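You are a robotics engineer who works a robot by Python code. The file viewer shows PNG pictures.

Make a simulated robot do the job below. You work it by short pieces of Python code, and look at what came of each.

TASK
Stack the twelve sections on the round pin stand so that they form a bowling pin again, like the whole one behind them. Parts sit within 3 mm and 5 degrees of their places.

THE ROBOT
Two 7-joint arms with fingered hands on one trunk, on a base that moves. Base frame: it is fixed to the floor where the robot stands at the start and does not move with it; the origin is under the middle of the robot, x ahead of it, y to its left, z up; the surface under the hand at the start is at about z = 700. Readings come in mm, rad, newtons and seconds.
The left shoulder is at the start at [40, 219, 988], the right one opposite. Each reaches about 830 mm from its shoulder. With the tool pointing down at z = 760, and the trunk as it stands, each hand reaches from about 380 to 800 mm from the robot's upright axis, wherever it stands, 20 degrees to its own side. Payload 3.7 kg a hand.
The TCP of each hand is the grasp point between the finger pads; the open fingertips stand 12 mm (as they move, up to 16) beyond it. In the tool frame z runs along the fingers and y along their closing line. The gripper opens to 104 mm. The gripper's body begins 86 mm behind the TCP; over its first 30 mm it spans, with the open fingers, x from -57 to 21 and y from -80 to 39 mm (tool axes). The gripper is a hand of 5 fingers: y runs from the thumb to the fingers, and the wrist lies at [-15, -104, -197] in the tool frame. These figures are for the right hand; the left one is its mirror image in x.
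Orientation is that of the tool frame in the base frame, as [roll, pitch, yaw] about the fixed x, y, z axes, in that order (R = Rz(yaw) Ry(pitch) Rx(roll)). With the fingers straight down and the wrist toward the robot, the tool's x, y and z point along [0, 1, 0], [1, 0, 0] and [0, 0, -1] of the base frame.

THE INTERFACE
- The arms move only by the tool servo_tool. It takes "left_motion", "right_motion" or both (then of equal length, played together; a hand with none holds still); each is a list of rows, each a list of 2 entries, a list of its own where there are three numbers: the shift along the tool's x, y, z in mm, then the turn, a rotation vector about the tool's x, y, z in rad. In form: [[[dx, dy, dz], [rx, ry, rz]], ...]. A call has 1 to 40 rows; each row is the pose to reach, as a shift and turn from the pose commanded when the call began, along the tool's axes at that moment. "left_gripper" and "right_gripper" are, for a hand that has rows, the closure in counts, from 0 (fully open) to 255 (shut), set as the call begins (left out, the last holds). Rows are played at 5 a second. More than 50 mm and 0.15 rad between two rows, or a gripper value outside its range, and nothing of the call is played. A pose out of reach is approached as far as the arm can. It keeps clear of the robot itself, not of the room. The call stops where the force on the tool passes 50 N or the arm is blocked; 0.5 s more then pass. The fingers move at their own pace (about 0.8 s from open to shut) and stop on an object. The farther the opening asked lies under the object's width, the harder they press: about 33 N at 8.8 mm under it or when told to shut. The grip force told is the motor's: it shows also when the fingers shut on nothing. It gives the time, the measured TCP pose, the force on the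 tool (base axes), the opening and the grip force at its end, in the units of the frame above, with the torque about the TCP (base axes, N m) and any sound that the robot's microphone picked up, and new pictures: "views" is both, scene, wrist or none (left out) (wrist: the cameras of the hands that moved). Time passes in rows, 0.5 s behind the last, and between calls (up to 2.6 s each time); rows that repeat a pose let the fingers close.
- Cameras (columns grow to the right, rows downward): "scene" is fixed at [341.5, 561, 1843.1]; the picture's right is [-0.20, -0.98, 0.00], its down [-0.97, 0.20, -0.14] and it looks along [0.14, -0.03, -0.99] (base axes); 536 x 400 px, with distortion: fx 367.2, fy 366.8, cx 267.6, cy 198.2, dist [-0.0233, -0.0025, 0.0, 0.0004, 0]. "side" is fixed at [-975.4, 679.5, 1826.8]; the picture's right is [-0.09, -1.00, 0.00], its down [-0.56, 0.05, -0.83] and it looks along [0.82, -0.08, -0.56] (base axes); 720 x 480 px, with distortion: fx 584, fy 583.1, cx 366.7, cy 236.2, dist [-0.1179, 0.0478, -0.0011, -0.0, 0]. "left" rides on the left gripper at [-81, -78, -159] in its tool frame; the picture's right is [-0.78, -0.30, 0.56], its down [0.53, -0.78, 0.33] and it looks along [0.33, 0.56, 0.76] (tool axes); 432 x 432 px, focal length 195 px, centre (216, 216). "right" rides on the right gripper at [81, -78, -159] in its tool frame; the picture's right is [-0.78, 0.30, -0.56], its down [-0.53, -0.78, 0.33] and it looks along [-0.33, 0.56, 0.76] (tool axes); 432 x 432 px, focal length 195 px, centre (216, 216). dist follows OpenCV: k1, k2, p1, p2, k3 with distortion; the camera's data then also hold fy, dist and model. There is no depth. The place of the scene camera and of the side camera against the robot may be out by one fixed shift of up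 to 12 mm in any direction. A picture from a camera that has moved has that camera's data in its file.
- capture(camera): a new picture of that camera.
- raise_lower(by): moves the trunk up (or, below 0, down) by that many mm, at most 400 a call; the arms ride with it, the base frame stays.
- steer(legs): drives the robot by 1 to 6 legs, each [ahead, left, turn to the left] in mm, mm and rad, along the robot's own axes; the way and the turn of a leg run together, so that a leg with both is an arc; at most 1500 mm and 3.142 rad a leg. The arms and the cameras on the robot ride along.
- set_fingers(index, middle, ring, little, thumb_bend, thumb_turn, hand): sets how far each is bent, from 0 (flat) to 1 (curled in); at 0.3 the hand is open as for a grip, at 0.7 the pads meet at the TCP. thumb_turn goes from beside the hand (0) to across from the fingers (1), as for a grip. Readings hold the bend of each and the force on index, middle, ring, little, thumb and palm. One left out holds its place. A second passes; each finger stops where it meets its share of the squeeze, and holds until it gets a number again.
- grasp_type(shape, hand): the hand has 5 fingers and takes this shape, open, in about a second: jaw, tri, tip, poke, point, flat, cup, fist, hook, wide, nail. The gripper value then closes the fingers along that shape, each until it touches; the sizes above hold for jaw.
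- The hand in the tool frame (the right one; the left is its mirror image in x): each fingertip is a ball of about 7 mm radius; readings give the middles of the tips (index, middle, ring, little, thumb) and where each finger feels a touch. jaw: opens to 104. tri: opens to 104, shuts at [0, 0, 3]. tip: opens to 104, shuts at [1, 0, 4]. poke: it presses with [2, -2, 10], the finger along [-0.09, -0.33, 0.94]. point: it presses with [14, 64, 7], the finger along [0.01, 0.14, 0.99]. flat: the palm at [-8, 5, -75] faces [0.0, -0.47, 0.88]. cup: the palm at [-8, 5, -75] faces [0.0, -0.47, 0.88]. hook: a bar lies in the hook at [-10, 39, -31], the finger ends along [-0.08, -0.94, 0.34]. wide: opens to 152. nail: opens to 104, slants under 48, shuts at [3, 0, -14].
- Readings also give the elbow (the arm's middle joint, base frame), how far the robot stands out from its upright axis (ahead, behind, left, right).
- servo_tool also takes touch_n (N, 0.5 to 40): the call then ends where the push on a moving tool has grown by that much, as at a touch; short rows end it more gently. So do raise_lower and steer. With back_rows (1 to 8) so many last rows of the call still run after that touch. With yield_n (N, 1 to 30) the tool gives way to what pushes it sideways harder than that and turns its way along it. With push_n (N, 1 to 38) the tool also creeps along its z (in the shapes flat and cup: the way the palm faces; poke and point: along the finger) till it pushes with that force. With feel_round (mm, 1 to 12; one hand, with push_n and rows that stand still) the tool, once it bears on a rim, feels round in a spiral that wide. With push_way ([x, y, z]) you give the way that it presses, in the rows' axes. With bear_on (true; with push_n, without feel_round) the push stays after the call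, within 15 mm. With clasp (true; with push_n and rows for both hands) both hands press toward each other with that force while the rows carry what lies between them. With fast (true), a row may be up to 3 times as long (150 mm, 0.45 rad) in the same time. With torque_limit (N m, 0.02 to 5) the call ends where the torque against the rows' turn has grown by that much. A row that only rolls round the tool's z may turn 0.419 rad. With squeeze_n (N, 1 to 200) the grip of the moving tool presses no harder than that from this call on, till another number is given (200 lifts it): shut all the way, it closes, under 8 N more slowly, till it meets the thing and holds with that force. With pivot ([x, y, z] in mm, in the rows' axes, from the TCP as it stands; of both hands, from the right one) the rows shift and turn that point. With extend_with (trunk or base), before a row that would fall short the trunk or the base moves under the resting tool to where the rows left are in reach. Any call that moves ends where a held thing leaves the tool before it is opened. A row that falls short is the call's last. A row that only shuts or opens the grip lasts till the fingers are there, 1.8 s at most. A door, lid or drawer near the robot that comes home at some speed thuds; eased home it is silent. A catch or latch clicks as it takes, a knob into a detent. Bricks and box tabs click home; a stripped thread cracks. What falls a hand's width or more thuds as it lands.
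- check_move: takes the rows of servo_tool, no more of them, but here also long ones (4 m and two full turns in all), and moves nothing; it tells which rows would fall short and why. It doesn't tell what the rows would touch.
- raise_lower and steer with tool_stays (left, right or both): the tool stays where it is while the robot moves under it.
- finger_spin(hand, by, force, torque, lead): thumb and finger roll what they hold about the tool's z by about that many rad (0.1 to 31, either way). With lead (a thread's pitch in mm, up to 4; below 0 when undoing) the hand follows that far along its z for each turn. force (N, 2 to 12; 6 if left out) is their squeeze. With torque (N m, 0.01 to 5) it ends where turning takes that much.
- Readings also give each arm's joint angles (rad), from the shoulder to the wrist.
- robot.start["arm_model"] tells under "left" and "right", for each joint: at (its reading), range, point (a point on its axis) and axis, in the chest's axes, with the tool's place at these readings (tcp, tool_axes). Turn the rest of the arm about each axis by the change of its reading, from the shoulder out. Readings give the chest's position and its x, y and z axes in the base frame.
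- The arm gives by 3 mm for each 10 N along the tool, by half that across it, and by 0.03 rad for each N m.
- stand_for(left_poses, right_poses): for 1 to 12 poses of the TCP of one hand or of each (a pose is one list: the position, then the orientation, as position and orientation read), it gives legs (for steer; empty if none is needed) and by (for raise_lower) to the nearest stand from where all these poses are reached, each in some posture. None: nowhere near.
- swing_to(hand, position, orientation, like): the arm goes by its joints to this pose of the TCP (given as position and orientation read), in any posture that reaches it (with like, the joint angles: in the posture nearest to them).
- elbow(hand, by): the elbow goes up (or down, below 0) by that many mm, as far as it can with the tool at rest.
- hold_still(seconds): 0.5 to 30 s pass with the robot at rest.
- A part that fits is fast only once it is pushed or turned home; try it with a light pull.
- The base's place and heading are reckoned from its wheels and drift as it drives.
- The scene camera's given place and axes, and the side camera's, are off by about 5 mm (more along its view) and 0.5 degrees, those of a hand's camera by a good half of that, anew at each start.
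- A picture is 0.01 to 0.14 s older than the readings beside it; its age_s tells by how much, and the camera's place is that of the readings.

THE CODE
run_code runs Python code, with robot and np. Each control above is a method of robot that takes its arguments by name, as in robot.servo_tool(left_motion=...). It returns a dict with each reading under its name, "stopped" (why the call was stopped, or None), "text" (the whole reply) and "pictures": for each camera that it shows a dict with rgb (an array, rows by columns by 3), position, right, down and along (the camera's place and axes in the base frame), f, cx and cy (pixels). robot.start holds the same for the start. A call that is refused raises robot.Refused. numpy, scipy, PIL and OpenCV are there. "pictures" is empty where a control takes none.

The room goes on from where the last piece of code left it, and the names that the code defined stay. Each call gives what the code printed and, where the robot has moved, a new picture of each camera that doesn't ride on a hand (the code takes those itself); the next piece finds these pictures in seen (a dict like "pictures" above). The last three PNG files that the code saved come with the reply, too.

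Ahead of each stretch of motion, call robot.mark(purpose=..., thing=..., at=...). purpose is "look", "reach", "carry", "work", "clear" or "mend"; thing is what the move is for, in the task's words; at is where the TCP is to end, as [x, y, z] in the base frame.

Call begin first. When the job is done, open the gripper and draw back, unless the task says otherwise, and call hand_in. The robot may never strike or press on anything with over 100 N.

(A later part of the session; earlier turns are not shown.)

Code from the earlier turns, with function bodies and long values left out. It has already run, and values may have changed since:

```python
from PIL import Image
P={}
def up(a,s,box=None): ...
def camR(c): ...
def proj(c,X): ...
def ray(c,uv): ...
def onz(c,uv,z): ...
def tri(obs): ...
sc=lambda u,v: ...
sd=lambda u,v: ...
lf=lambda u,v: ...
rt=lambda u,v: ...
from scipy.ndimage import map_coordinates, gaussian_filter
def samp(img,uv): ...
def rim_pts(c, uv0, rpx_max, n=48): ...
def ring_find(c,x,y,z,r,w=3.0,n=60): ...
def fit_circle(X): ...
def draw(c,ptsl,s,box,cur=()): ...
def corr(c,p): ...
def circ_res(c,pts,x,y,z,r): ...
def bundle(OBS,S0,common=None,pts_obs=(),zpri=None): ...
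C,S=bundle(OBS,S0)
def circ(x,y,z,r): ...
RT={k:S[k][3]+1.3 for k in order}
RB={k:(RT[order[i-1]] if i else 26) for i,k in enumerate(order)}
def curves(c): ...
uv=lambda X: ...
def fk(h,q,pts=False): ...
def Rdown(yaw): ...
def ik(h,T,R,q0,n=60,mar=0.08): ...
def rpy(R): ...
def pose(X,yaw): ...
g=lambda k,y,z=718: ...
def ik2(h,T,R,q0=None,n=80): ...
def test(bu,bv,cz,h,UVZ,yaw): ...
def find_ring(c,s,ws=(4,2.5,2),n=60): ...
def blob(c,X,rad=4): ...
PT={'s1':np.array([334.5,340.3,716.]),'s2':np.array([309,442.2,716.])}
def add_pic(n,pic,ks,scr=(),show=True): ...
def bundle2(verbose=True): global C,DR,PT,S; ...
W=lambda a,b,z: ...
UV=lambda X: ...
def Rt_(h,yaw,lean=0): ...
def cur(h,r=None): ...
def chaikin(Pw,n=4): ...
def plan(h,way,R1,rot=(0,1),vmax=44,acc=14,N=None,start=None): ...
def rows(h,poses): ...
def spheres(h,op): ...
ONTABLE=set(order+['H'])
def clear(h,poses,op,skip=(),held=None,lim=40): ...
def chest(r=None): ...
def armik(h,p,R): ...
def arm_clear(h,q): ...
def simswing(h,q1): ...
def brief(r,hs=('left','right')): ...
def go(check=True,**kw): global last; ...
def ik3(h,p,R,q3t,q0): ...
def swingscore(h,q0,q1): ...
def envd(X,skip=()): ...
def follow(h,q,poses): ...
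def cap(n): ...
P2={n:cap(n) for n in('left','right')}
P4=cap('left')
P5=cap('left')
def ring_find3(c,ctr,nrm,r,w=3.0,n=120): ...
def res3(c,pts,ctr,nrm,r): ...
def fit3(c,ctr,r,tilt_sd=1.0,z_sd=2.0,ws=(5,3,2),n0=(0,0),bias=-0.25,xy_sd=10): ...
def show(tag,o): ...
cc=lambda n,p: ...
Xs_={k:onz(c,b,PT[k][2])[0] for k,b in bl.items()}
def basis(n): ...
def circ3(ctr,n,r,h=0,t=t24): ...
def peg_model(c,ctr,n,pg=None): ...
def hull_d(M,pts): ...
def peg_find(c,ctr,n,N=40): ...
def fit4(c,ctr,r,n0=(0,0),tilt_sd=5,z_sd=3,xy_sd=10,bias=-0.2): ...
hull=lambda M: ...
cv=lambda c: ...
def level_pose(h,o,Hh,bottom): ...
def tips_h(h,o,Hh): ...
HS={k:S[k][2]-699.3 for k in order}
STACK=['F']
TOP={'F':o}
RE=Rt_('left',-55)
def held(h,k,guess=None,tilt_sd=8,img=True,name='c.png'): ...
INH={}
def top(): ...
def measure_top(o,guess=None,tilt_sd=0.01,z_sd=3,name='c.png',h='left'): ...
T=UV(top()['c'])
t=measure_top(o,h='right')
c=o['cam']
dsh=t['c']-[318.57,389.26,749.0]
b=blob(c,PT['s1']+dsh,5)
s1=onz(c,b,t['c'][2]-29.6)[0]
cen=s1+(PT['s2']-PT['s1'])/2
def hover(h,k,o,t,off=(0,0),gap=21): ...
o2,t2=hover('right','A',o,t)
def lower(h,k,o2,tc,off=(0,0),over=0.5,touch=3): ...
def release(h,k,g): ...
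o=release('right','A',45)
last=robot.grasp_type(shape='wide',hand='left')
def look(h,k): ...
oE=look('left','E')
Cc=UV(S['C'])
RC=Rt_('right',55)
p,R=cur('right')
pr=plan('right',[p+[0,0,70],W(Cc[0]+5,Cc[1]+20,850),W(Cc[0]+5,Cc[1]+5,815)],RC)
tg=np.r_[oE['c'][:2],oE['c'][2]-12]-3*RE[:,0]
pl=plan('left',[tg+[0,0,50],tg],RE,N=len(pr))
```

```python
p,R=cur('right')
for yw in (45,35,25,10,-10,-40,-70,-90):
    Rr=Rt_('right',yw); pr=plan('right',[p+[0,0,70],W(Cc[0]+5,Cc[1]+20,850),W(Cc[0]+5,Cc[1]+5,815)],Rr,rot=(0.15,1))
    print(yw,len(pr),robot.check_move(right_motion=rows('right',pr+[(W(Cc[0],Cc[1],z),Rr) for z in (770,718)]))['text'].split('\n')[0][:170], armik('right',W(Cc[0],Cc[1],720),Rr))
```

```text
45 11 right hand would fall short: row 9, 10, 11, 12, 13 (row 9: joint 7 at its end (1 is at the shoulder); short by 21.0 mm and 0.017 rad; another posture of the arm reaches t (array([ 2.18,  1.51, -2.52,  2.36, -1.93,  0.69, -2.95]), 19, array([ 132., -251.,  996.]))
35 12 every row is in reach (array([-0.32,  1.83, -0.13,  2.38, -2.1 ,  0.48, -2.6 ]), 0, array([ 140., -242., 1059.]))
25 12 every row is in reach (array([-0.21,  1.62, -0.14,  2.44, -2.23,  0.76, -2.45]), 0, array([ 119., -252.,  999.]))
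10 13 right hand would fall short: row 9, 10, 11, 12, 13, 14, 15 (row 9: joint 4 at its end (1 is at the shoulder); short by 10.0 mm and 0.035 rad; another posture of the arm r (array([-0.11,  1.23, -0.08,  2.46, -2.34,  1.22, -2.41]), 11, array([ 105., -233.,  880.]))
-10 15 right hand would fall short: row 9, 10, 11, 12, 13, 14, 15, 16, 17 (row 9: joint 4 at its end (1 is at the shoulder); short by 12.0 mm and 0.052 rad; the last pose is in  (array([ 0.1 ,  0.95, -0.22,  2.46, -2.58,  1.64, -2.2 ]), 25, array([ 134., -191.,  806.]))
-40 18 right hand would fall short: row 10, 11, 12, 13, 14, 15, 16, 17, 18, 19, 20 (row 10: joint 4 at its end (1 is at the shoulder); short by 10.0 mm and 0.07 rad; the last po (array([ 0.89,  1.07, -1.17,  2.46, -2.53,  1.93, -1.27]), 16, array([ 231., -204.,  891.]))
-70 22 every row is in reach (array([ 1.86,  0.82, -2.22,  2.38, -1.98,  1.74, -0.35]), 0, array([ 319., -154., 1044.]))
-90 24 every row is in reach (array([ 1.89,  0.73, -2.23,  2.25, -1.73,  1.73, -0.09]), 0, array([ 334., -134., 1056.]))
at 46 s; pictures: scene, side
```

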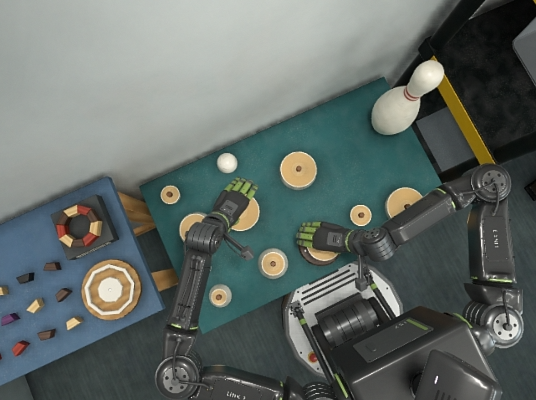

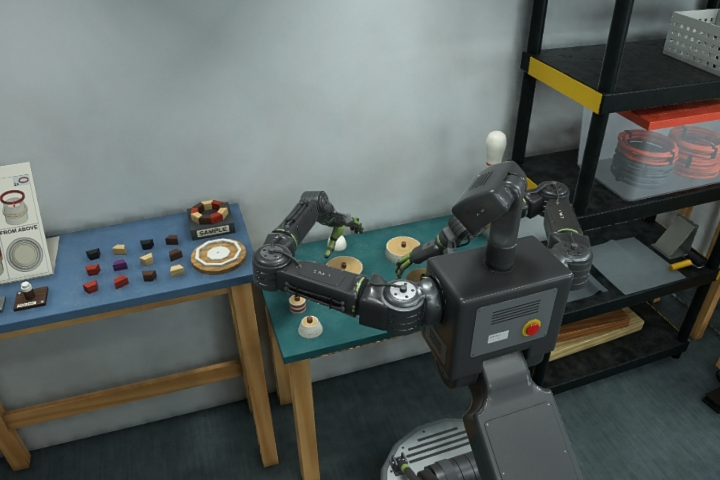

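```python
def simarm(h,poses,q=None,every=2):
    q=np.array(last[h+'_joint angles']) if q is None else q; c0,Rc=chest(); best={}
    # compensate the model's offset at the start
    for i,(p,R) in enumerate(poses):
        q,e,_=ik(h,Rc.T@(p-c0),Rc.T@R,q,n=20,mar=0.07); b,el=arm_clear(h,q)
        for k,d in b.items(): best[k]=min(best.get(k,99),d)
        if every and (i%every==0 or i==len(poses)-1): print('  ',i,UV(p).round(),q,round(e),el,b)
    return q,best
for yw,rot,way in ((-80,(0.1,0.85),[p+[0,0,70],W(470,200,850),W(Cc[0]+20,Cc[1]+15,850),W(Cc[0]+5,Cc[1]+5,815)]),(28,(0.15,1),[p+[0,0,70],W(Cc[0]+5,Cc[1]+20,850),W(Cc[0]+5,Cc[1]+5,815)])):
    Rr=Rt_('right',yw); pr=plan('right',way,Rr,rot=rot); full=pr+[(W(Cc[0],Cc[1],z),Rr) for z in (770,718)]
    print(yw,len(pr),robot.check_move(right_motion=rows('right',full))['text'].split('\n')[0][:170],clear('right',pr[2:],140))
    q,b=simarm('right',full,every=3)
    pb=plan('right',[W(Cc[0],Cc[1],800),W(440,160,880),W(T[0]+50,T[1]-40,880)],Rt_('right',5 if yw<0 else 40),start=full[-1],rot=(0.15,1))
    simarm('right',pb,q,every=3)
```

```text
-80 24 every row is in reach {'stack': (36, 0, 0)}
   0 [407. 307. 781.] [ 1.59  0.52 -1.62  2.22 -2.04  1.11 -2.28] 0 [381. -74. 994.] {'shelf': 51}
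   3 [417. 290. 837.] [ 1.71  0.54 -1.53  2.24 -1.92  1.24 -2.12] 0 [ 375.  -80. 1031.] {'shelf': 45}
   6 [440. 251. 847.] [ 1.76  0.58 -1.54  2.26 -1.97  1.42 -1.81] 0 [ 367.  -91. 1042.] {'shelf': 35}
   9 [453. 215. 848.] [ 1.79  0.58 -1.57  2.26 -1.98  1.63 -1.49] 0 [ 365.  -92. 1049.] {'shelf': 35}
   12 [455. 177. 849.] [ 1.8   0.58 -1.59  2.25 -1.92  1.83 -1.16] 0 [ 365.  -90. 1053.] {'shelf': 37}
   15 [449. 139. 850.] [ 1.88  0.58 -1.68  2.22 -1.78  1.94 -0.83] 0 [ 359.  -91. 1072.] {'shelf': 37}
   18 [437.  97. 850.] [ 2.01  0.61 -1.84  2.19 -1.58  1.94 -0.52] 0 [ 343. -100. 1101.] {'shelf': 35}
   21 [412.  32. 839.] [ 2.08  0.78 -1.97  2.27 -1.54  1.94 -0.38] 0 [ 307. -145. 1100.] {'shelf': 29}
   24 [395.  16. 770.] [ 1.95  0.83 -2.09  2.35 -1.73  1.85 -0.28] 0 [ 311. -156. 1065.] {'shelf': 21}
   25 [395.  16. 718.] [ 1.82  0.79 -2.17  2.31 -1.87  1.78 -0.22] 0 [ 326. -148. 1038.] {'shelf': 11}
   0 [395.  16. 726.] [ 1.84  0.8  -2.15  2.32 -1.85  1.79 -0.23] 0 [ 324. -150. 1042.] {'shelf': 12}
   3 [402.  36. 802.] [ 2.02  0.79 -2.03  2.36 -1.68  1.87 -0.39] 0 [ 313. -146. 1085.] {'shelf': 23}
   6 [418.  88. 840.] [ 2.09  0.69 -1.92  2.36 -1.68  1.82 -0.66] 0 [ 322. -122. 1111.] {'shelf': 30}
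   9 [433. 139. 865.] [ 2.11  0.63 -1.83  2.34 -1.74  1.7  -0.96] 0 [ 327. -106. 1124.] {'shelf': 38}
   12 [446. 198. 879.] [ 2.1   0.57 -1.77  2.27 -1.79  1.55 -1.26] 0 [ 338.  -87. 1127.] {'shelf': 49}
   15 [457. 257. 880.] [ 2.06  0.45 -1.73  2.17 -1.83  1.42 -1.45] 0 [ 357.  -54. 1124.] {'shelf': 73}
   16 [458. 264. 880.] [ 2.05  0.44 -1.73  2.15 -1.83  1.42 -1.46] 0 [ 359.  -50. 1124.] {'shelf': 77}
28 12 every row is in reach {'stack': (34, 0, 1)}
   0 [407. 307. 781.] [ 1.59  0.52 -1.62  2.22 -2.04  1.11 -2.28] 0 [381. -74. 994.] {'shelf': 51}
   3 [406. 250. 840.] [ 1.71  0.72 -1.52  2.31 -1.82  1.15 -2.35] 0 [ 345. -128. 1026.] {'shelf': 10}
   6 [403. 140. 847.] [ 1.73  1.13 -1.49  2.44 -1.75  1.16 -2.45] 2 [ 246. -213. 1016.] {'shelf': 80}
   9 [400.  36. 837.] [ 1.69  1.52 -1.49  2.44 -1.69  1.11 -2.68] 2 [ 131. -251.  996.] {}
   12 [395.  16. 770.] [ 1.53  1.61 -1.63  2.44 -1.91  0.9  -2.69] 3 [ 104. -253.  989.] {}
   13 [395.  16. 718.] [ 1.42  1.58 -1.75  2.42 -2.16  0.77 -2.59] 0 [ 113. -252.  984.] {}
   0 [395.  16. 727.] [ 1.44  1.59 -1.74  2.43 -2.12  0.79 -2.6 ] 0 [ 110. -252.  985.] {}
   3 [406.  50. 815.] [ 1.62  1.47 -1.52  2.44 -1.8   1.06 -2.61] 4 [ 148. -248.  994.] {}
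   6 [438. 158. 871.] [ 1.74  1.01 -1.44  2.33 -1.75  1.22 -2.38] 0 [ 278. -193. 1024.] {'shelf': 48}
   9 [457. 255. 880.] [ 1.76  0.66 -1.46  2.16 -1.81  1.25 -2.26] 0 [ 354. -112. 1041.] {'shelf': 19}
   10 [458. 264. 880.] [ 1.76  0.63 -1.46  2.14 -1.82  1.25 -2.25] 0 [ 359. -105. 1042.] {'shelf': 24}
at 46 s; pictures: scene, side
```

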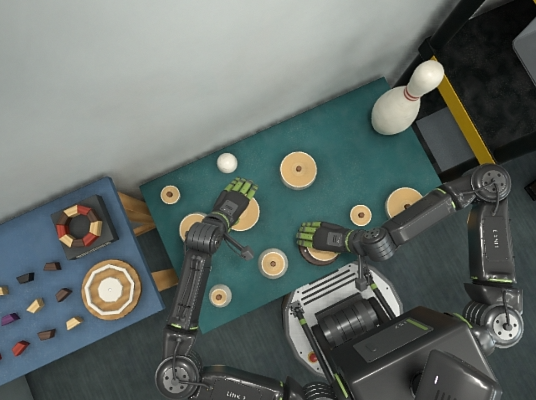

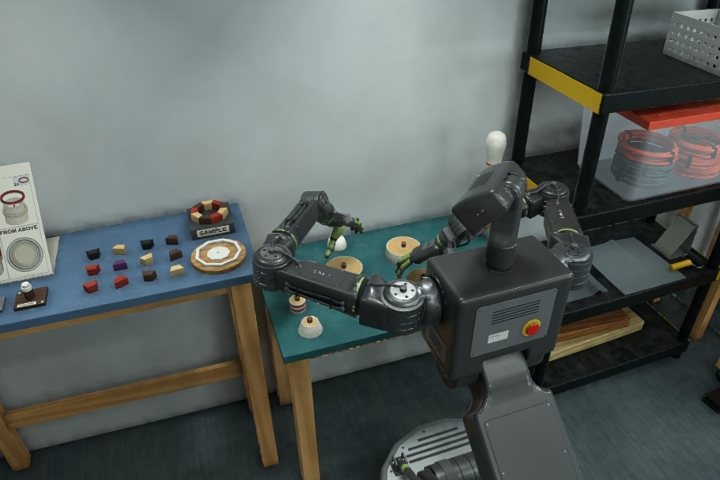

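```python
cs=cc('scene',seen['scene']); cd=cc('side',P['side']); 
pts=np.array([W(388,-186,z) for z in (400,600,800,894,1000,1100,1200,1340)])
a=draw(cs,[proj(cs,pts)],7,(436,100,536,230),[proj(cs,circ(*last['right_elbow'],50))]); 
b=draw(cd,[proj(cd,pts)],5,(520,80,660,262))
Image.fromarray(np.hstack([a,b])).save('c.png'); print(UV(np.array(last['chest position'])))
```

```text
[ 53.89 286.01 990.6 ]
at 46 s; pictures: c.png
```

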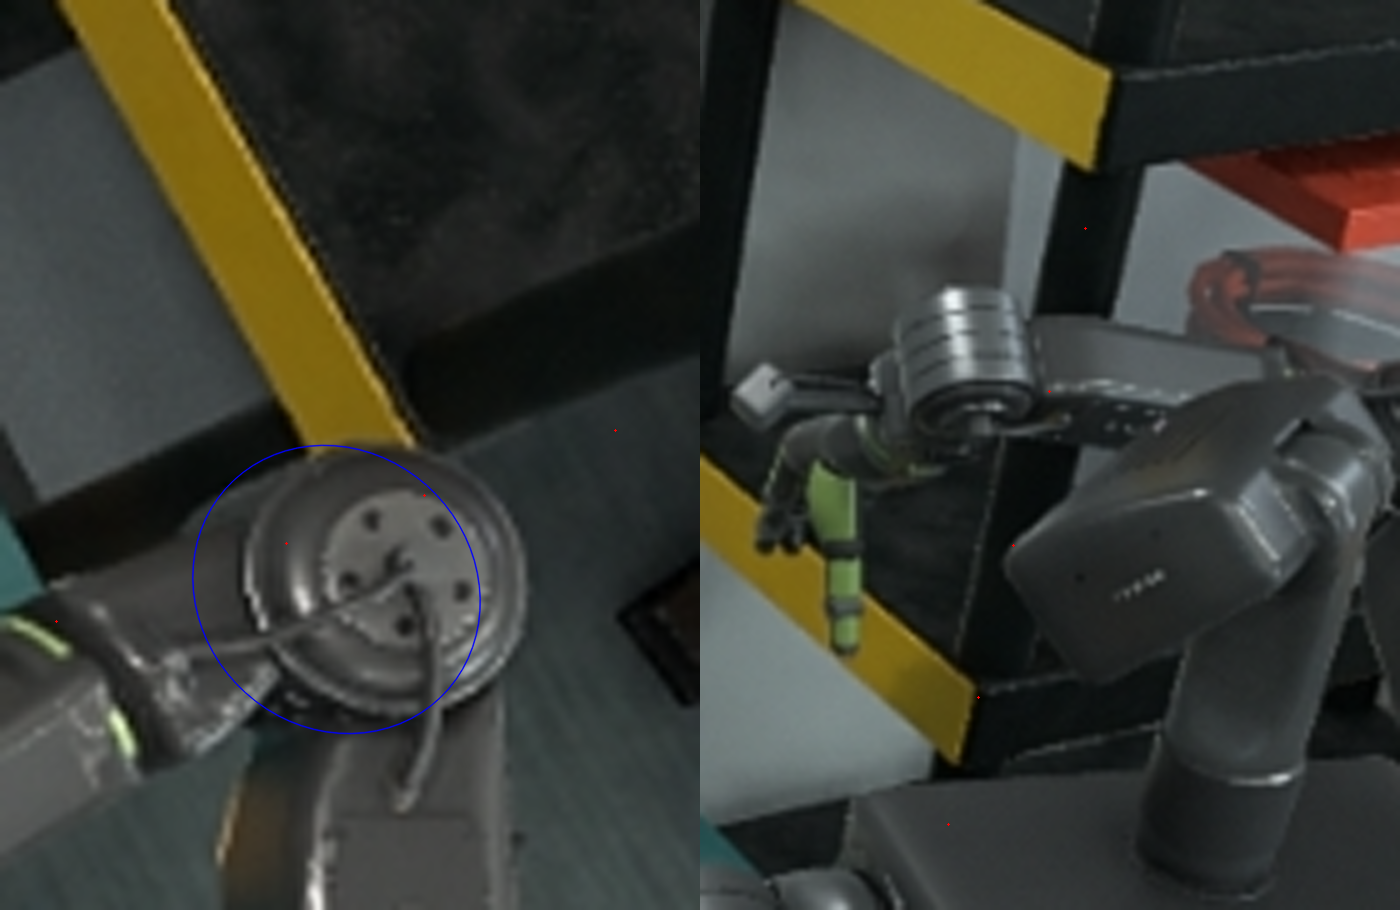

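```python
RC=Rt_('right',30); p,R=cur('right')
pr=plan('right',[p+[0,0,70],W(Cc[0]+8,Cc[1]+25,845),W(Cc[0]+8,Cc[1]+8,810)],RC,rot=(0.15,1))
pl=plan('left',[tg+[0,0,50],tg],RE,N=len(pr))
robot.mark(purpose='reach',thing='third section (left hand), fourth section (right hand)',at=tg.round().tolist())
go(left=pl,right=pr,left_gripper=22); print(last['left_fingertips'])
o=held('left','E',oE['c'],name='b.png')
def close(h,k,sq):
    global last
    p,R=cur(h); go(**{h:[(p,R)],h+'_gripper':255},squeeze_n=sq,check=False)
    if last[h+'_finger forces'][4]<0.7*sq:
        last=robot.hold_still(seconds=0.5); brief(last,[h])
    print(last[h+'_fingertips']); return held(h,k)
if np.abs(INH['left'][0][:2]-[3,0]).max()<4: o=close('left','E',18)
```

```text
t 49.7 stopped None chest [-20.7, 286.9, 985.3]
left uvz [595.9 484.2 717.9] F [-0.6, 0.2, -0.6] M [-0.02, -0.01, 0.01] open 138.9 gripF 0.0 [0.0, 0.0, 0.0, 0.0, 0.0, 0.0] 
   q [1.508, 0.88, -1.702, 1.536, 1.791, -0.782, -0.429] elb [307. 739. 971.]
right uvz [403.1  20.5 809.4] F [-0.4, 0.0, -1.0] M [0.02, -0.05, -0.02] open 125.7 gripF 0.0 [0.0, 0.0, 0.0, 0.0, 0.0, 0.0] 
   q [1.621, 1.583, -1.529, 2.426, -1.723, 1.021, -2.763] elb [ 112. -249.  984.]
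  > left joints allow a turn about the tool's z of: [1.745, -3.491]
  > right joints allow a turn about the tool's z of: [0.175, 0.0]
[[-6.2, 75.4, -7.5], [10.9, 77.1, -8.1], [27.1, 77.0, -10.6], [44.7, 72.8, -31.5], [0.5, -78.7, -8.8]]
E ctr [462.47 611.52 730.51] tilt [-0.37  0.19] n 65 rms 0.19 sd [0.23 0.08 0.4  0.28 0.33]
   peg rms 0.18 40 in hand [  3.16   1.58 -12.61] tilt in hand [-0.05 -0.44] bottom [462.68 611.42 698.77]
t 51.2 stopped None chest [-20.7, 286.9, 985.3]
left uvz [595.9 484.2 717.7] F [-0.6, 1.1, 0.9] M [0.01, 0.02, 0.0] open 113.6 gripF 15.4 [0.2, 1.4, 0.4, 0.1, 3.2, 0.1] 
   q [1.508, 0.878, -1.702, 1.536, 1.791, -0.782, -0.429] elb [307. 739. 971.]
  > left joints allow a turn about the tool's z of: [1.745, -3.491]
t 51.7 stopped None chest [-21.1, 287.0, 985.3]
left uvz [595.2 483.7 719.9] F [-1.1, 2.1, 3.4] M [0.16, 0.21, -0.04] open 111.0 gripF 18.2 [11.9, 8.8, 4.8, 0.0, 27.7, 0.0] 
   q [1.511, 0.876, -1.703, 1.534, 1.791, -0.791, -0.428] elb [306. 739. 972.]
[[-5.1, 65.6, -2.3], [12.0, 61.7, 3.1], [27.7, 58.9, -0.2], [43.1, 56.0, -19.1], [-2.0, -60.6, 1.0]]
E ctr [463.31 610.93 729.71] tilt [-0.31  0.27] n 54 rms 0.24 sd [0.32 0.11 0.51 0.48 0.38]
   peg rms 0.22 32 in hand [ 4.13  2.63 -9.81] tilt in hand [ 0.17 -0.73] bottom [463.49 610.78 697.96]
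at 52 s; pictures: scene, side, b.png, c.png
```

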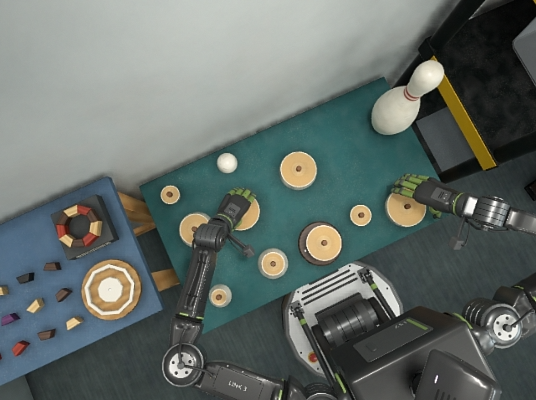

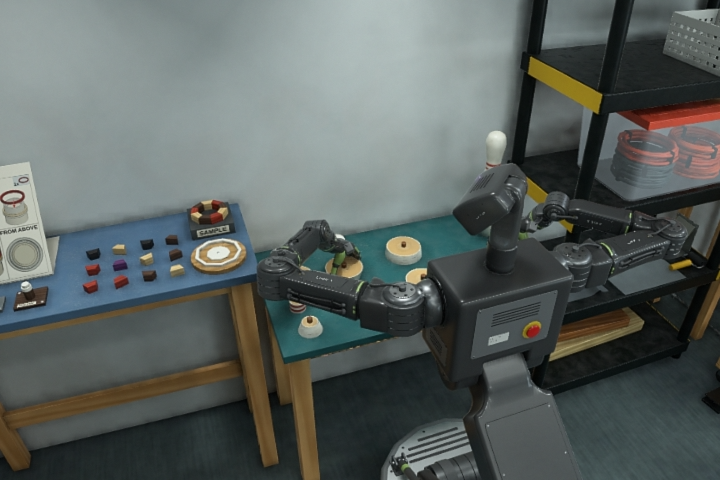

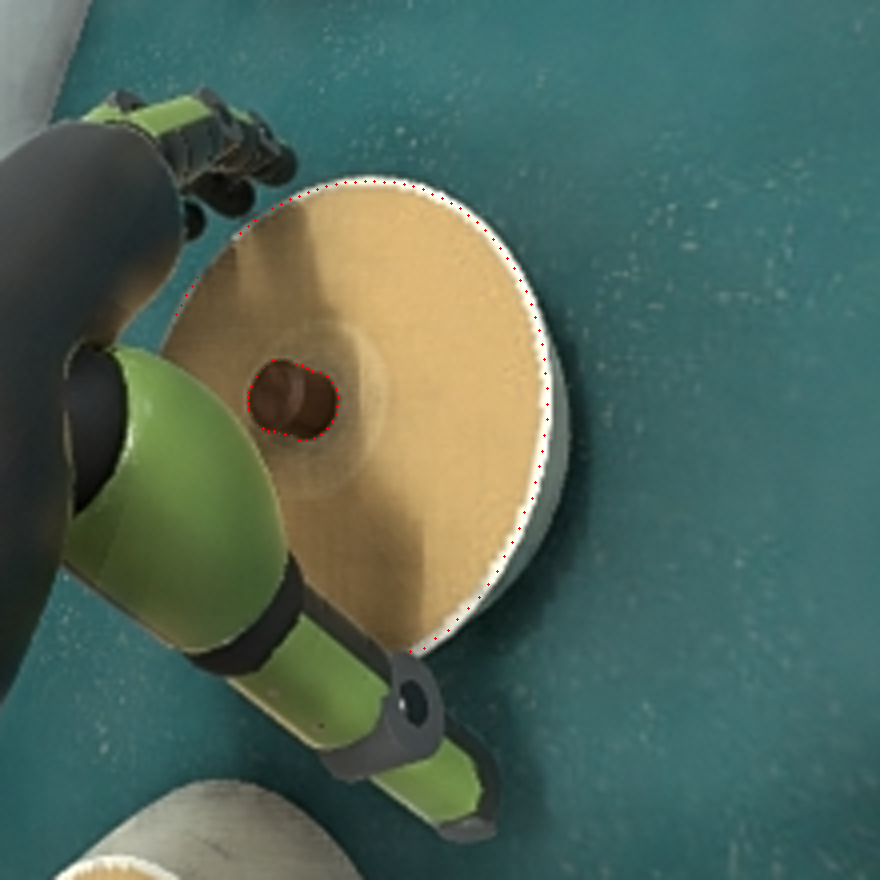

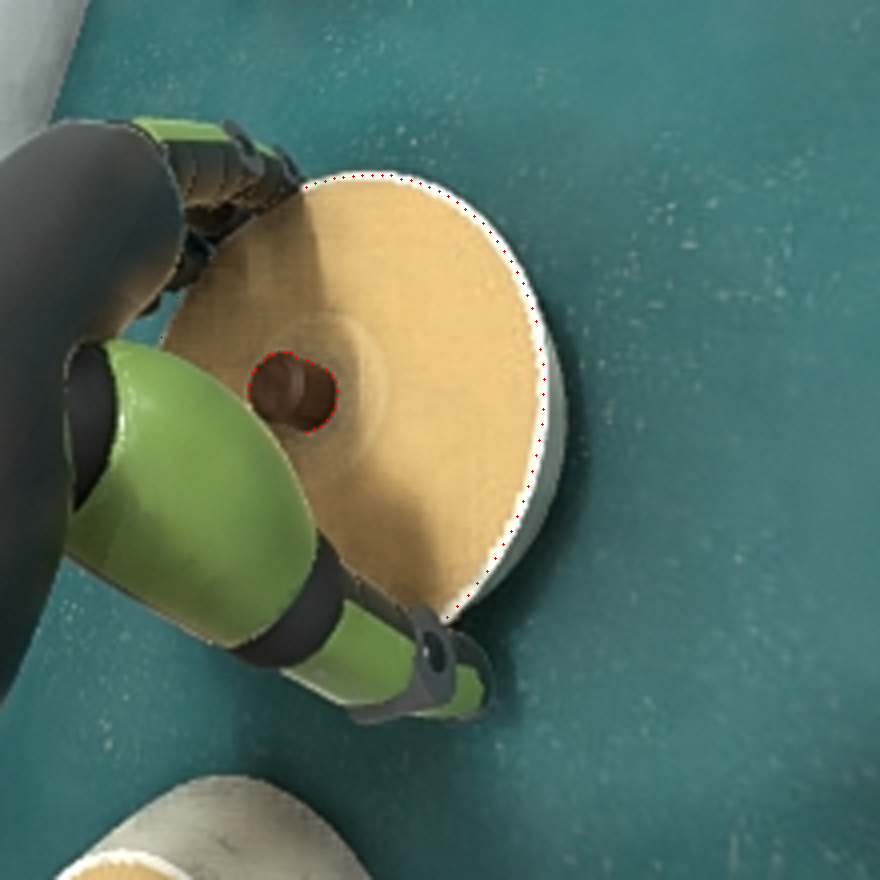

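```python
def carry(h,k,yaw,way,doff,lean=0,up_=45,rot=(0.15,1),op=110,vmax=44):
    ONTABLE.discard(k); p,R=cur(h); T=UV(top()['c']); dz=p[2]-(p+R@INH[h][0])[2]+HS[k]
    Rr=Rt_(h,yaw,lean); stop=W(T[0]+doff[0],T[1]+doff[1],T[2]+up_+dz)
    pl=plan(h,list(way(p,stop))+[stop],Rr,rot=rot,vmax=vmax)
    cl=clear(h,pl[2:],op,held=max(RB.get(k,33),RT.get(k,33))); _,ab=simarm(h,pl,every=0); print(len(pl),cl,ab)
    if min([99]+[x[0] for x in cl.values()]+list(ab.values()))<8: raise RuntimeError('tight')
    fin=[(top()['c']+[0,0,dz+d],Rr) for d in (21,0)]
    tx=robot.check_move(**{h+'_motion':rows(h,pl+fin)})['text']
    if not tx.startswith('every'): print(tx); raise RuntimeError('short')
    robot.mark(purpose='carry',thing='section %d'%(len(STACK)+1),at=fin[-1][0].round().tolist())
    go(**{h:pl},check=False); print(last[h+'_fingertips'])
    o=held(h,k,img=False); t=measure_top(o,h=h,name='b.png'); return o,t
o,t=carry('left','E',-60,lambda p,s:[p+[0,0,70],W(540,410,s[2]+8)],(75,12),op=118)
if np.abs(o['tilt']).max()<6 and t['rms']<0.3: o2,t2=hover('left','E',o,t)
```

```text
10 {'I': (40, 0, 'held'), 'stack': (28, 7, 'held')} {'blue': 57, 'plate': 65}
t 54.4 stopped None chest [-20.6, 286.4, 985.2]
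left uvz [484.4 315.2 847.3] F [0.1, -0.1, -2.1] M [0.04, 0.0, -0.01] open 101.8 gripF 18.5 [13.1, 9.4, 5.8, 0.1, 27.1, 0.0] 
   q [1.824, 0.681, -1.679, 1.983, 1.593, -0.909, 0.3] elb [ 339.  689. 1048.]
  > left joints allow a turn about the tool's z of: [3.142, -3.316]
[[-6.8, 65.2, -1.9], [11.2, 61.9, 3.2], [26.8, 59.9, -0.1], [43.1, 56.0, -19.1], [-0.6, -60.9, 1.1]]
E ctr [396.07 420.83 856.32] tilt [-2.27  1.04] n 42 rms 0.35 sd [0.37 0.14 0.57 0.72 0.5 ]
   peg rms 0.22 33 in hand [ 4.34  2.36 -9.03] tilt in hand [-1.09 -2.17] bottom [397.33 420.26 824.61]
top A ctr [320.1  390.42 779.12] tilt [ 0. -0.] n 80 rms 0.24 sd [0.1  0.08 0.26 0.01 0.01]
   peg 40 0.1 vs stored [-0.52  0.47 -1.02]
tips [15.5 10.1 13.2 32.  17.1]
t 55.9 stopped None chest [-20.6, 285.6, 984.8]
left uvz [402.2 304.1 820.6] F [0.3, 0.3, -2.9] M [-0.02, 0.0, -0.03] open 101.8 gripF 17.6 [13.9, 10.0, 5.9, 0.0, 28.0, 0.0] 
   q [1.84, 0.681, -1.717, 2.255, 1.414, -0.925, 0.627] elb [ 340.  690. 1051.]
  > left joints allow a turn about the tool's z of: [3.491, -2.793]
E ctr [318.32 389.25 831.23] tilt [1.3  0.62] n 44 rms 0.25 sd [0.3  0.13 0.5  0.52 0.41]
   peg rms 0.17 34 in hand [  2.97   2.47 -10.76] tilt in hand [ 0.39 -1.36] bottom [317.6  388.91 799.49]
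top now ctr [319.03 389.72 779.12] tilt [-0. -0.] n 14 rms 0.19 sd [0.19 0.55 0.4  0.01 0.01]
   moved [-1.07 -0.71  0.  ]  held bottom - top [-1.43 -0.81 20.37]
at 56 s; pictures: scene, side, b.png, c.png
```

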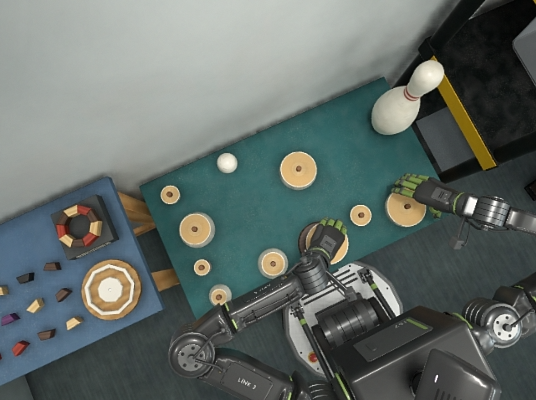

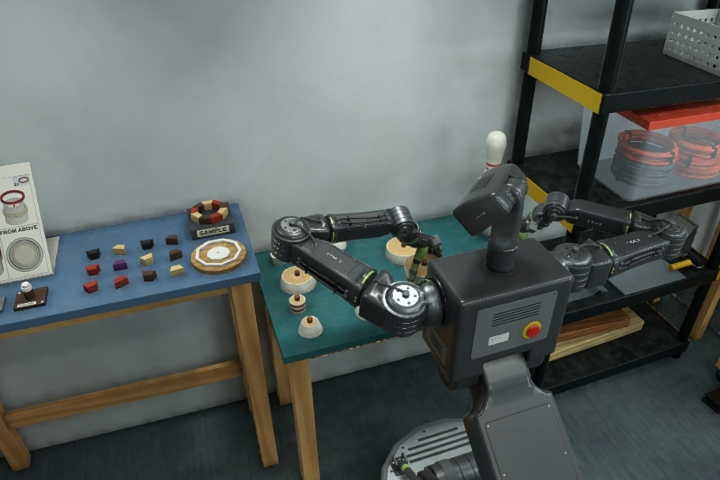

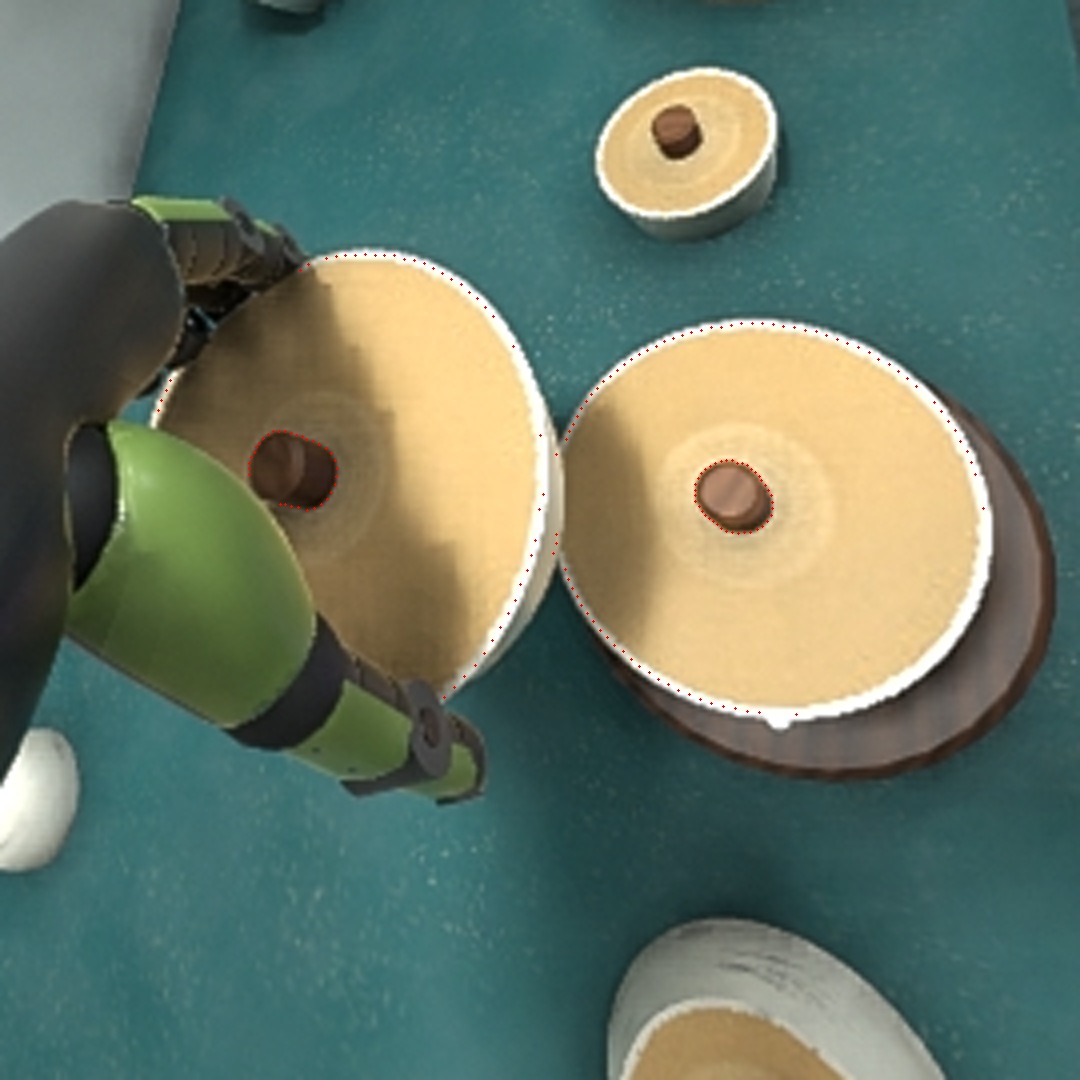

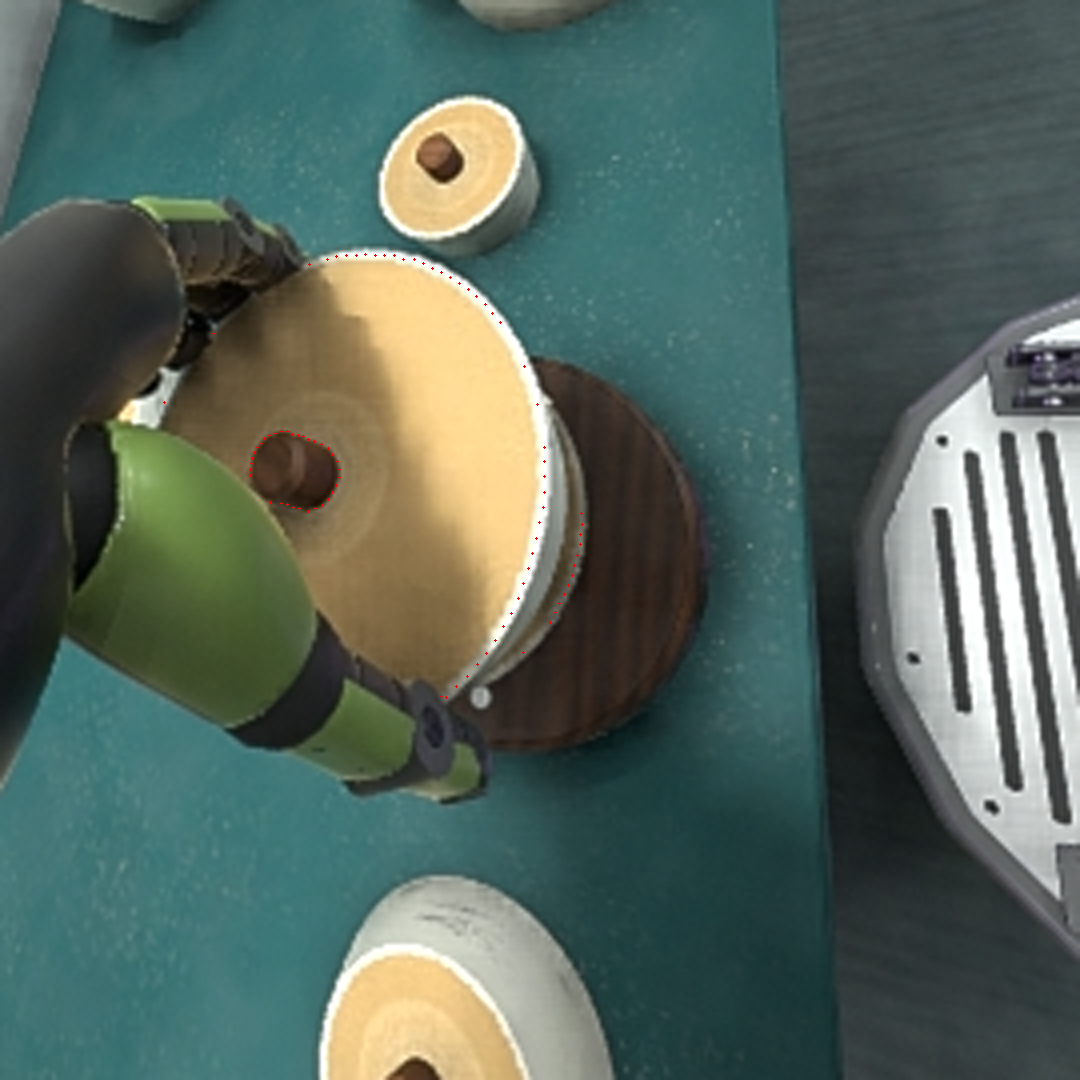

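```python
def ring_find3(c,ctr,nrm,r,w=3.0,n=140):
    t_=np.linspace(0,2*np.pi,n,endpoint=False)
    p=proj(c,circ3(ctr,nrm,r,0,t_)); p2=proj(c,circ3(ctr,nrm,r+1.2,0,t_))
    tg=np.roll(p,-1,0)-np.roll(p,1,0); nr=np.c_[tg[:,1],-tg[:,0]]; nr/=np.linalg.norm(nr,axis=1)[:,None]
    nr*=np.sign(((p-p.mean(0))*nr).sum(1))[:,None]; hw=((p2-p)*nr).sum(1)
    t=np.arange(-w-5,w+5.01,0.1); q=p[:,None]+nr[:,None]*t[None,:,None]; s=samp(c['rgb'],q); H_,W_=c['rgb'].shape[:2]; out=[]
    for i in range(n):
        if q[i,30:-30].min()<1 or q[i,30:-30,0].max()>W_-2 or q[i,30:-30,1].max()>H_-2: continue
        b=gaussian_filter(s[i,:,2]+0.3*s[i,:,1],2); g=np.gradient(b); k=int(max(hw[i],0.8)*10)
        lo=50-k; hi=len(t)-50-k; j=lo+np.argmax(g[lo:hi])
        if j<=lo or j>=hi-1: continue
        inn=s[i,j-18]
        if not (inn[0]>1.06*inn[1] and inn[1]>1.13*inn[2] and inn[0]>50): continue
        jp=j+np.argmax(b[j:j+2*k+4]); bp=b[jp]; bi=b[j-22:j-14].mean()
        if bp<1.25*bi or s[i,jp,2]<0.7*s[i,jp,0]: continue
        def cross(a,z,lv):
            seg=b[a:z]-lv; ix=np.nonzero(seg[:-1]*seg[1:]<=0)[0]
            return None if not len(ix) else a+ix[0]+seg[ix[0]]/(seg[ix[0]]-seg[ix[0]+1]+1e-9)
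        ti=cross(j-14,jp+1,(bi+bp)/2); e=min(len(t),j+2*k+20); bo=b[jp:e].min()
        if ti is None: continue
        to=cross(jp,e,(bo+bp)/2) if bp-bo>0.2*(bp-bi) else None
        if to is None or abs((to-ti)/2-k)>6: continue
        out.append(p[i]+nr[i]*np.interp((ti+to)/2,np.arange(len(t)),t))
    return np.array(out).reshape(-1,2)
for tag,pp,k in(('hover',P4,'F'),('open',P5,'F'),('E',oE['pic'],'E'),('I',P2['left'],'I'),('K',P2['left'],'K')):
    o_=fit4(cc('left',pp),S[k][:3],S[k][3]); show(tag,o_)
for oo in (o,o2):
    o_=fit4(oo['cam'],oo['c'],S['E'][3]); show('E',o_); print(o_['c']-HS['E']*o_['n'])
t=measure_top(o,name='b.png')
o2=held('left','E',img=False); t2=fit3(o2['cam'],t['c'],S['A'][3],0.01,0.4,ws=(3,2),bias=-0.2,xy_sd=3); show('top',t2); print(o2['b']-t2['c'])
c=o2['cam']; print('s2 ->stand centre',onz(c,blob(c,Xs_['s2'],5),t2['c'][2]-60.2)[0]-(PT['s2']-PT['s1'])/2)
Image.fromarray(draw(c,[o2['pts'],t2['pts']],6,(150,170,320,340),[proj(c,circ3(o2['b'],o2['n'],S['A'][3]+1.1))])).save('c.png')
```

```text
hover ctr [589.74 717.01 728.65] tilt [-0.17 -0.02] n 140 rms 0.08 sd [0.07 0.18 0.46 0.4  0.43]
open ctr [590.66 717.1  728.1 ] tilt [-0.13 -0.61] n 89 rms 0.16 sd [0.09 0.3  0.6  0.43 0.4 ]
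E ctr [461.5  612.1  730.81] tilt [-0.03  0.12] n 136 rms 0.09 sd [0.14 0.08 0.34 0.27 0.27]
I ctr [434.32 756.12 730.02] tilt [0.   0.26] n 136 rms 0.13 sd [0.3  0.4  0.82 0.39 0.42]
K ctr [221.27 721.08 726.76] tilt [0.15 0.13] n 138 rms 0.16 sd [0.32 0.35 0.89 0.5  0.53]
E ctr [396.16 420.83 856.19] tilt [-1.75  1.26] n 66 rms 0.38 sd [0.34 0.14 0.55 0.63 0.42]
[397.13 420.14 824.47]
E ctr [318.44 389.2  831.11] tilt [1.3  0.73] n 61 rms 0.15 sd [0.27 0.12 0.49 0.47 0.37]
[317.72 388.8  799.38]
top A ctr [320.18 390.4  779.03] tilt [-0. -0.] n 126 rms 0.25 sd [0.05 0.06 0.2  0.01 0.01]
   peg 40 0.1 vs stored [-0.45  0.45 -1.11]
E ctr [318.39 389.22 831.15] tilt [1.41 0.7 ] n 61 rms 0.15 sd [0.27 0.12 0.48 0.45 0.37]
   peg rms 0.16 33 in hand [  3.     2.55 -10.69] tilt in hand [ 0.52 -1.34] bottom [317.61 388.83 799.42]
top ctr [318.99 389.49 779.09] tilt [-0. -0.] n 25 rms 0.15 sd [0.16 0.29 0.41 0.01 0.01]
[-1.37 -0.66 20.33]
s2 ->stand centre [321.54 388.58 718.89]
at 56 s; pictures: b.png, c.png
```

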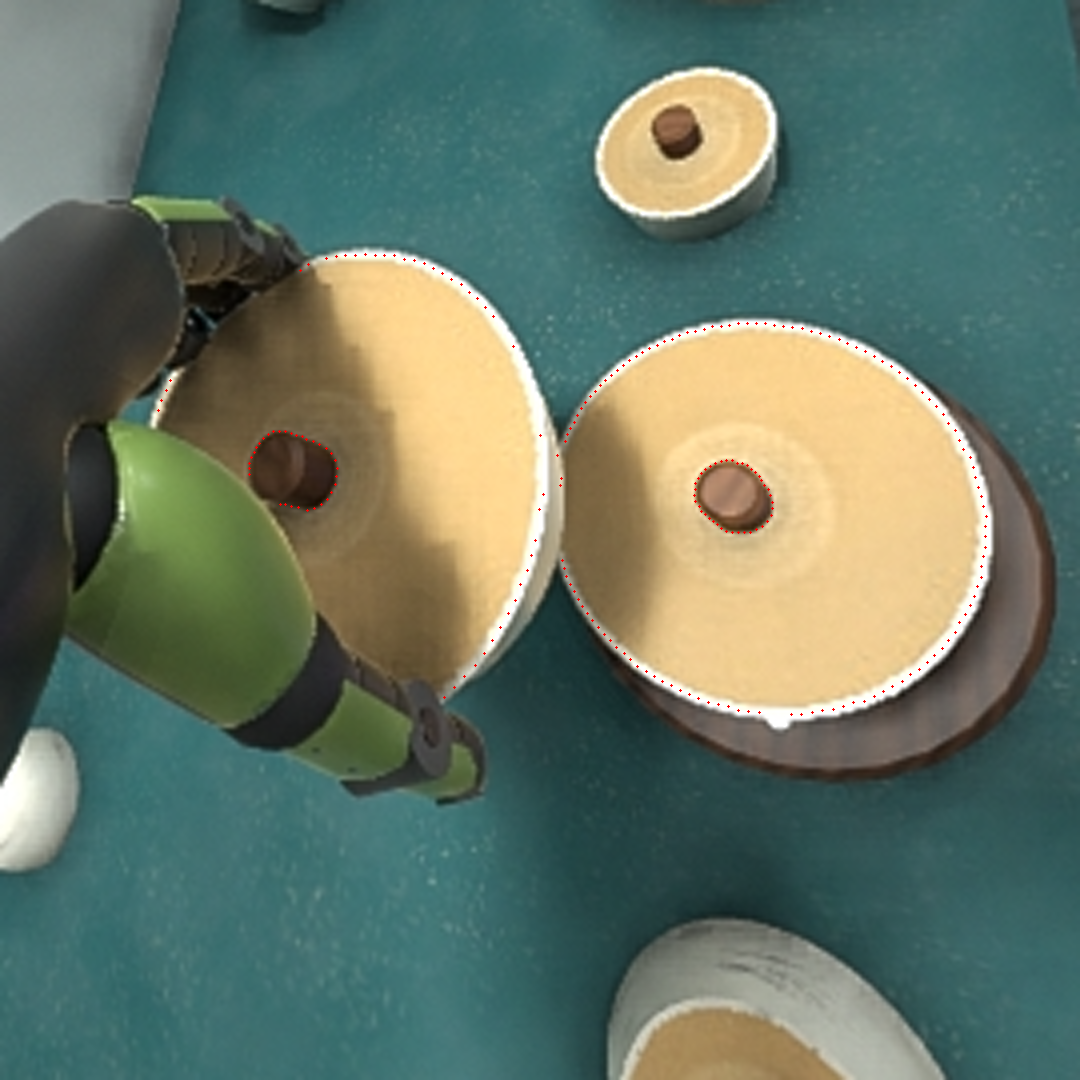

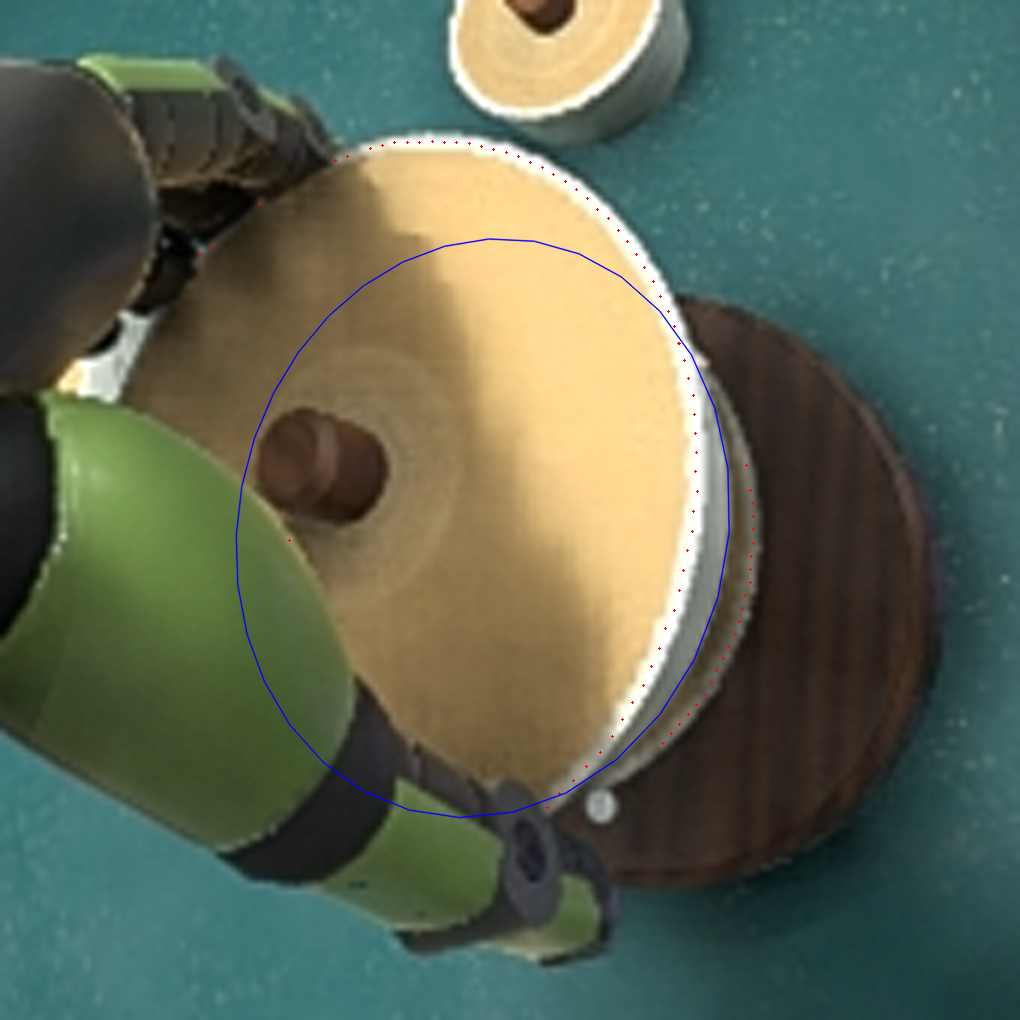

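```python
def blob_at(c,p,rad=4):
    img=c['rgb'].astype(float).mean(2); p=np.array(p,float)
    for it in range(3):
        i,j=np.round(p).astype(int); yy,xx=np.mgrid[j-rad:j+rad+1,i-rad:i+rad+1]; w=img[j-rad:j+rad+1,i-rad:i+rad+1]
        mk=np.hypot(xx-p[0],yy-p[1])<=rad-.3; w=np.clip(w-(0.5*w[mk].max()+0.5*w[mk].min()),0,None)*mk; p=np.array([(w*xx).sum(),(w*yy).sum()])/w.sum()
    return p
b=blob_at(c,(249.6,303.8)); cen=onz(c,b,t2['c'][2]-60.0)[0]-(PT['s2']-PT['s1'])/2; print(b,cen,'A off',t2['c'][:2]-cen[:2])
o3=lower('left','E',o2,t2['c'],off=(0.2,-0.2))
```

```text
[249.75 303.92] [318.78 390.51 719.09] A off [ 0.2  -1.02]
t 57.7 stopped None chest [-20.6, 285.5, 984.8]
left uvz [402.  304.4 800.5] F [1.4, -0.2, -1.7] M [-0.06, -0.05, -0.01] open 101.8 gripF 18.2 [14.1, 9.5, 5.8, 0.0, 27.3, 0.0] 
   q [1.799, 0.674, -1.747, 2.271, 1.311, -0.918, 0.667] elb [ 346.  689. 1039.]
  > left joints allow a turn about the tool's z of: [3.491, -2.269]
asked 20.8 went 20.1
E ctr [321.51 389.09 809.74] tilt [-0.16 -0.16] n 59 rms 0.15 sd [0.3  0.12 0.52 0.44 0.37]
   peg rms 0.19 34 in hand [ 5.51  5.21 -9.34] tilt in hand [ 0.29 -1.63] bottom [321.6  389.18 777.99]
bottom - top [ 2.61 -0.31 -1.09]
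at 58 s; pictures: scene, side, c.png
```

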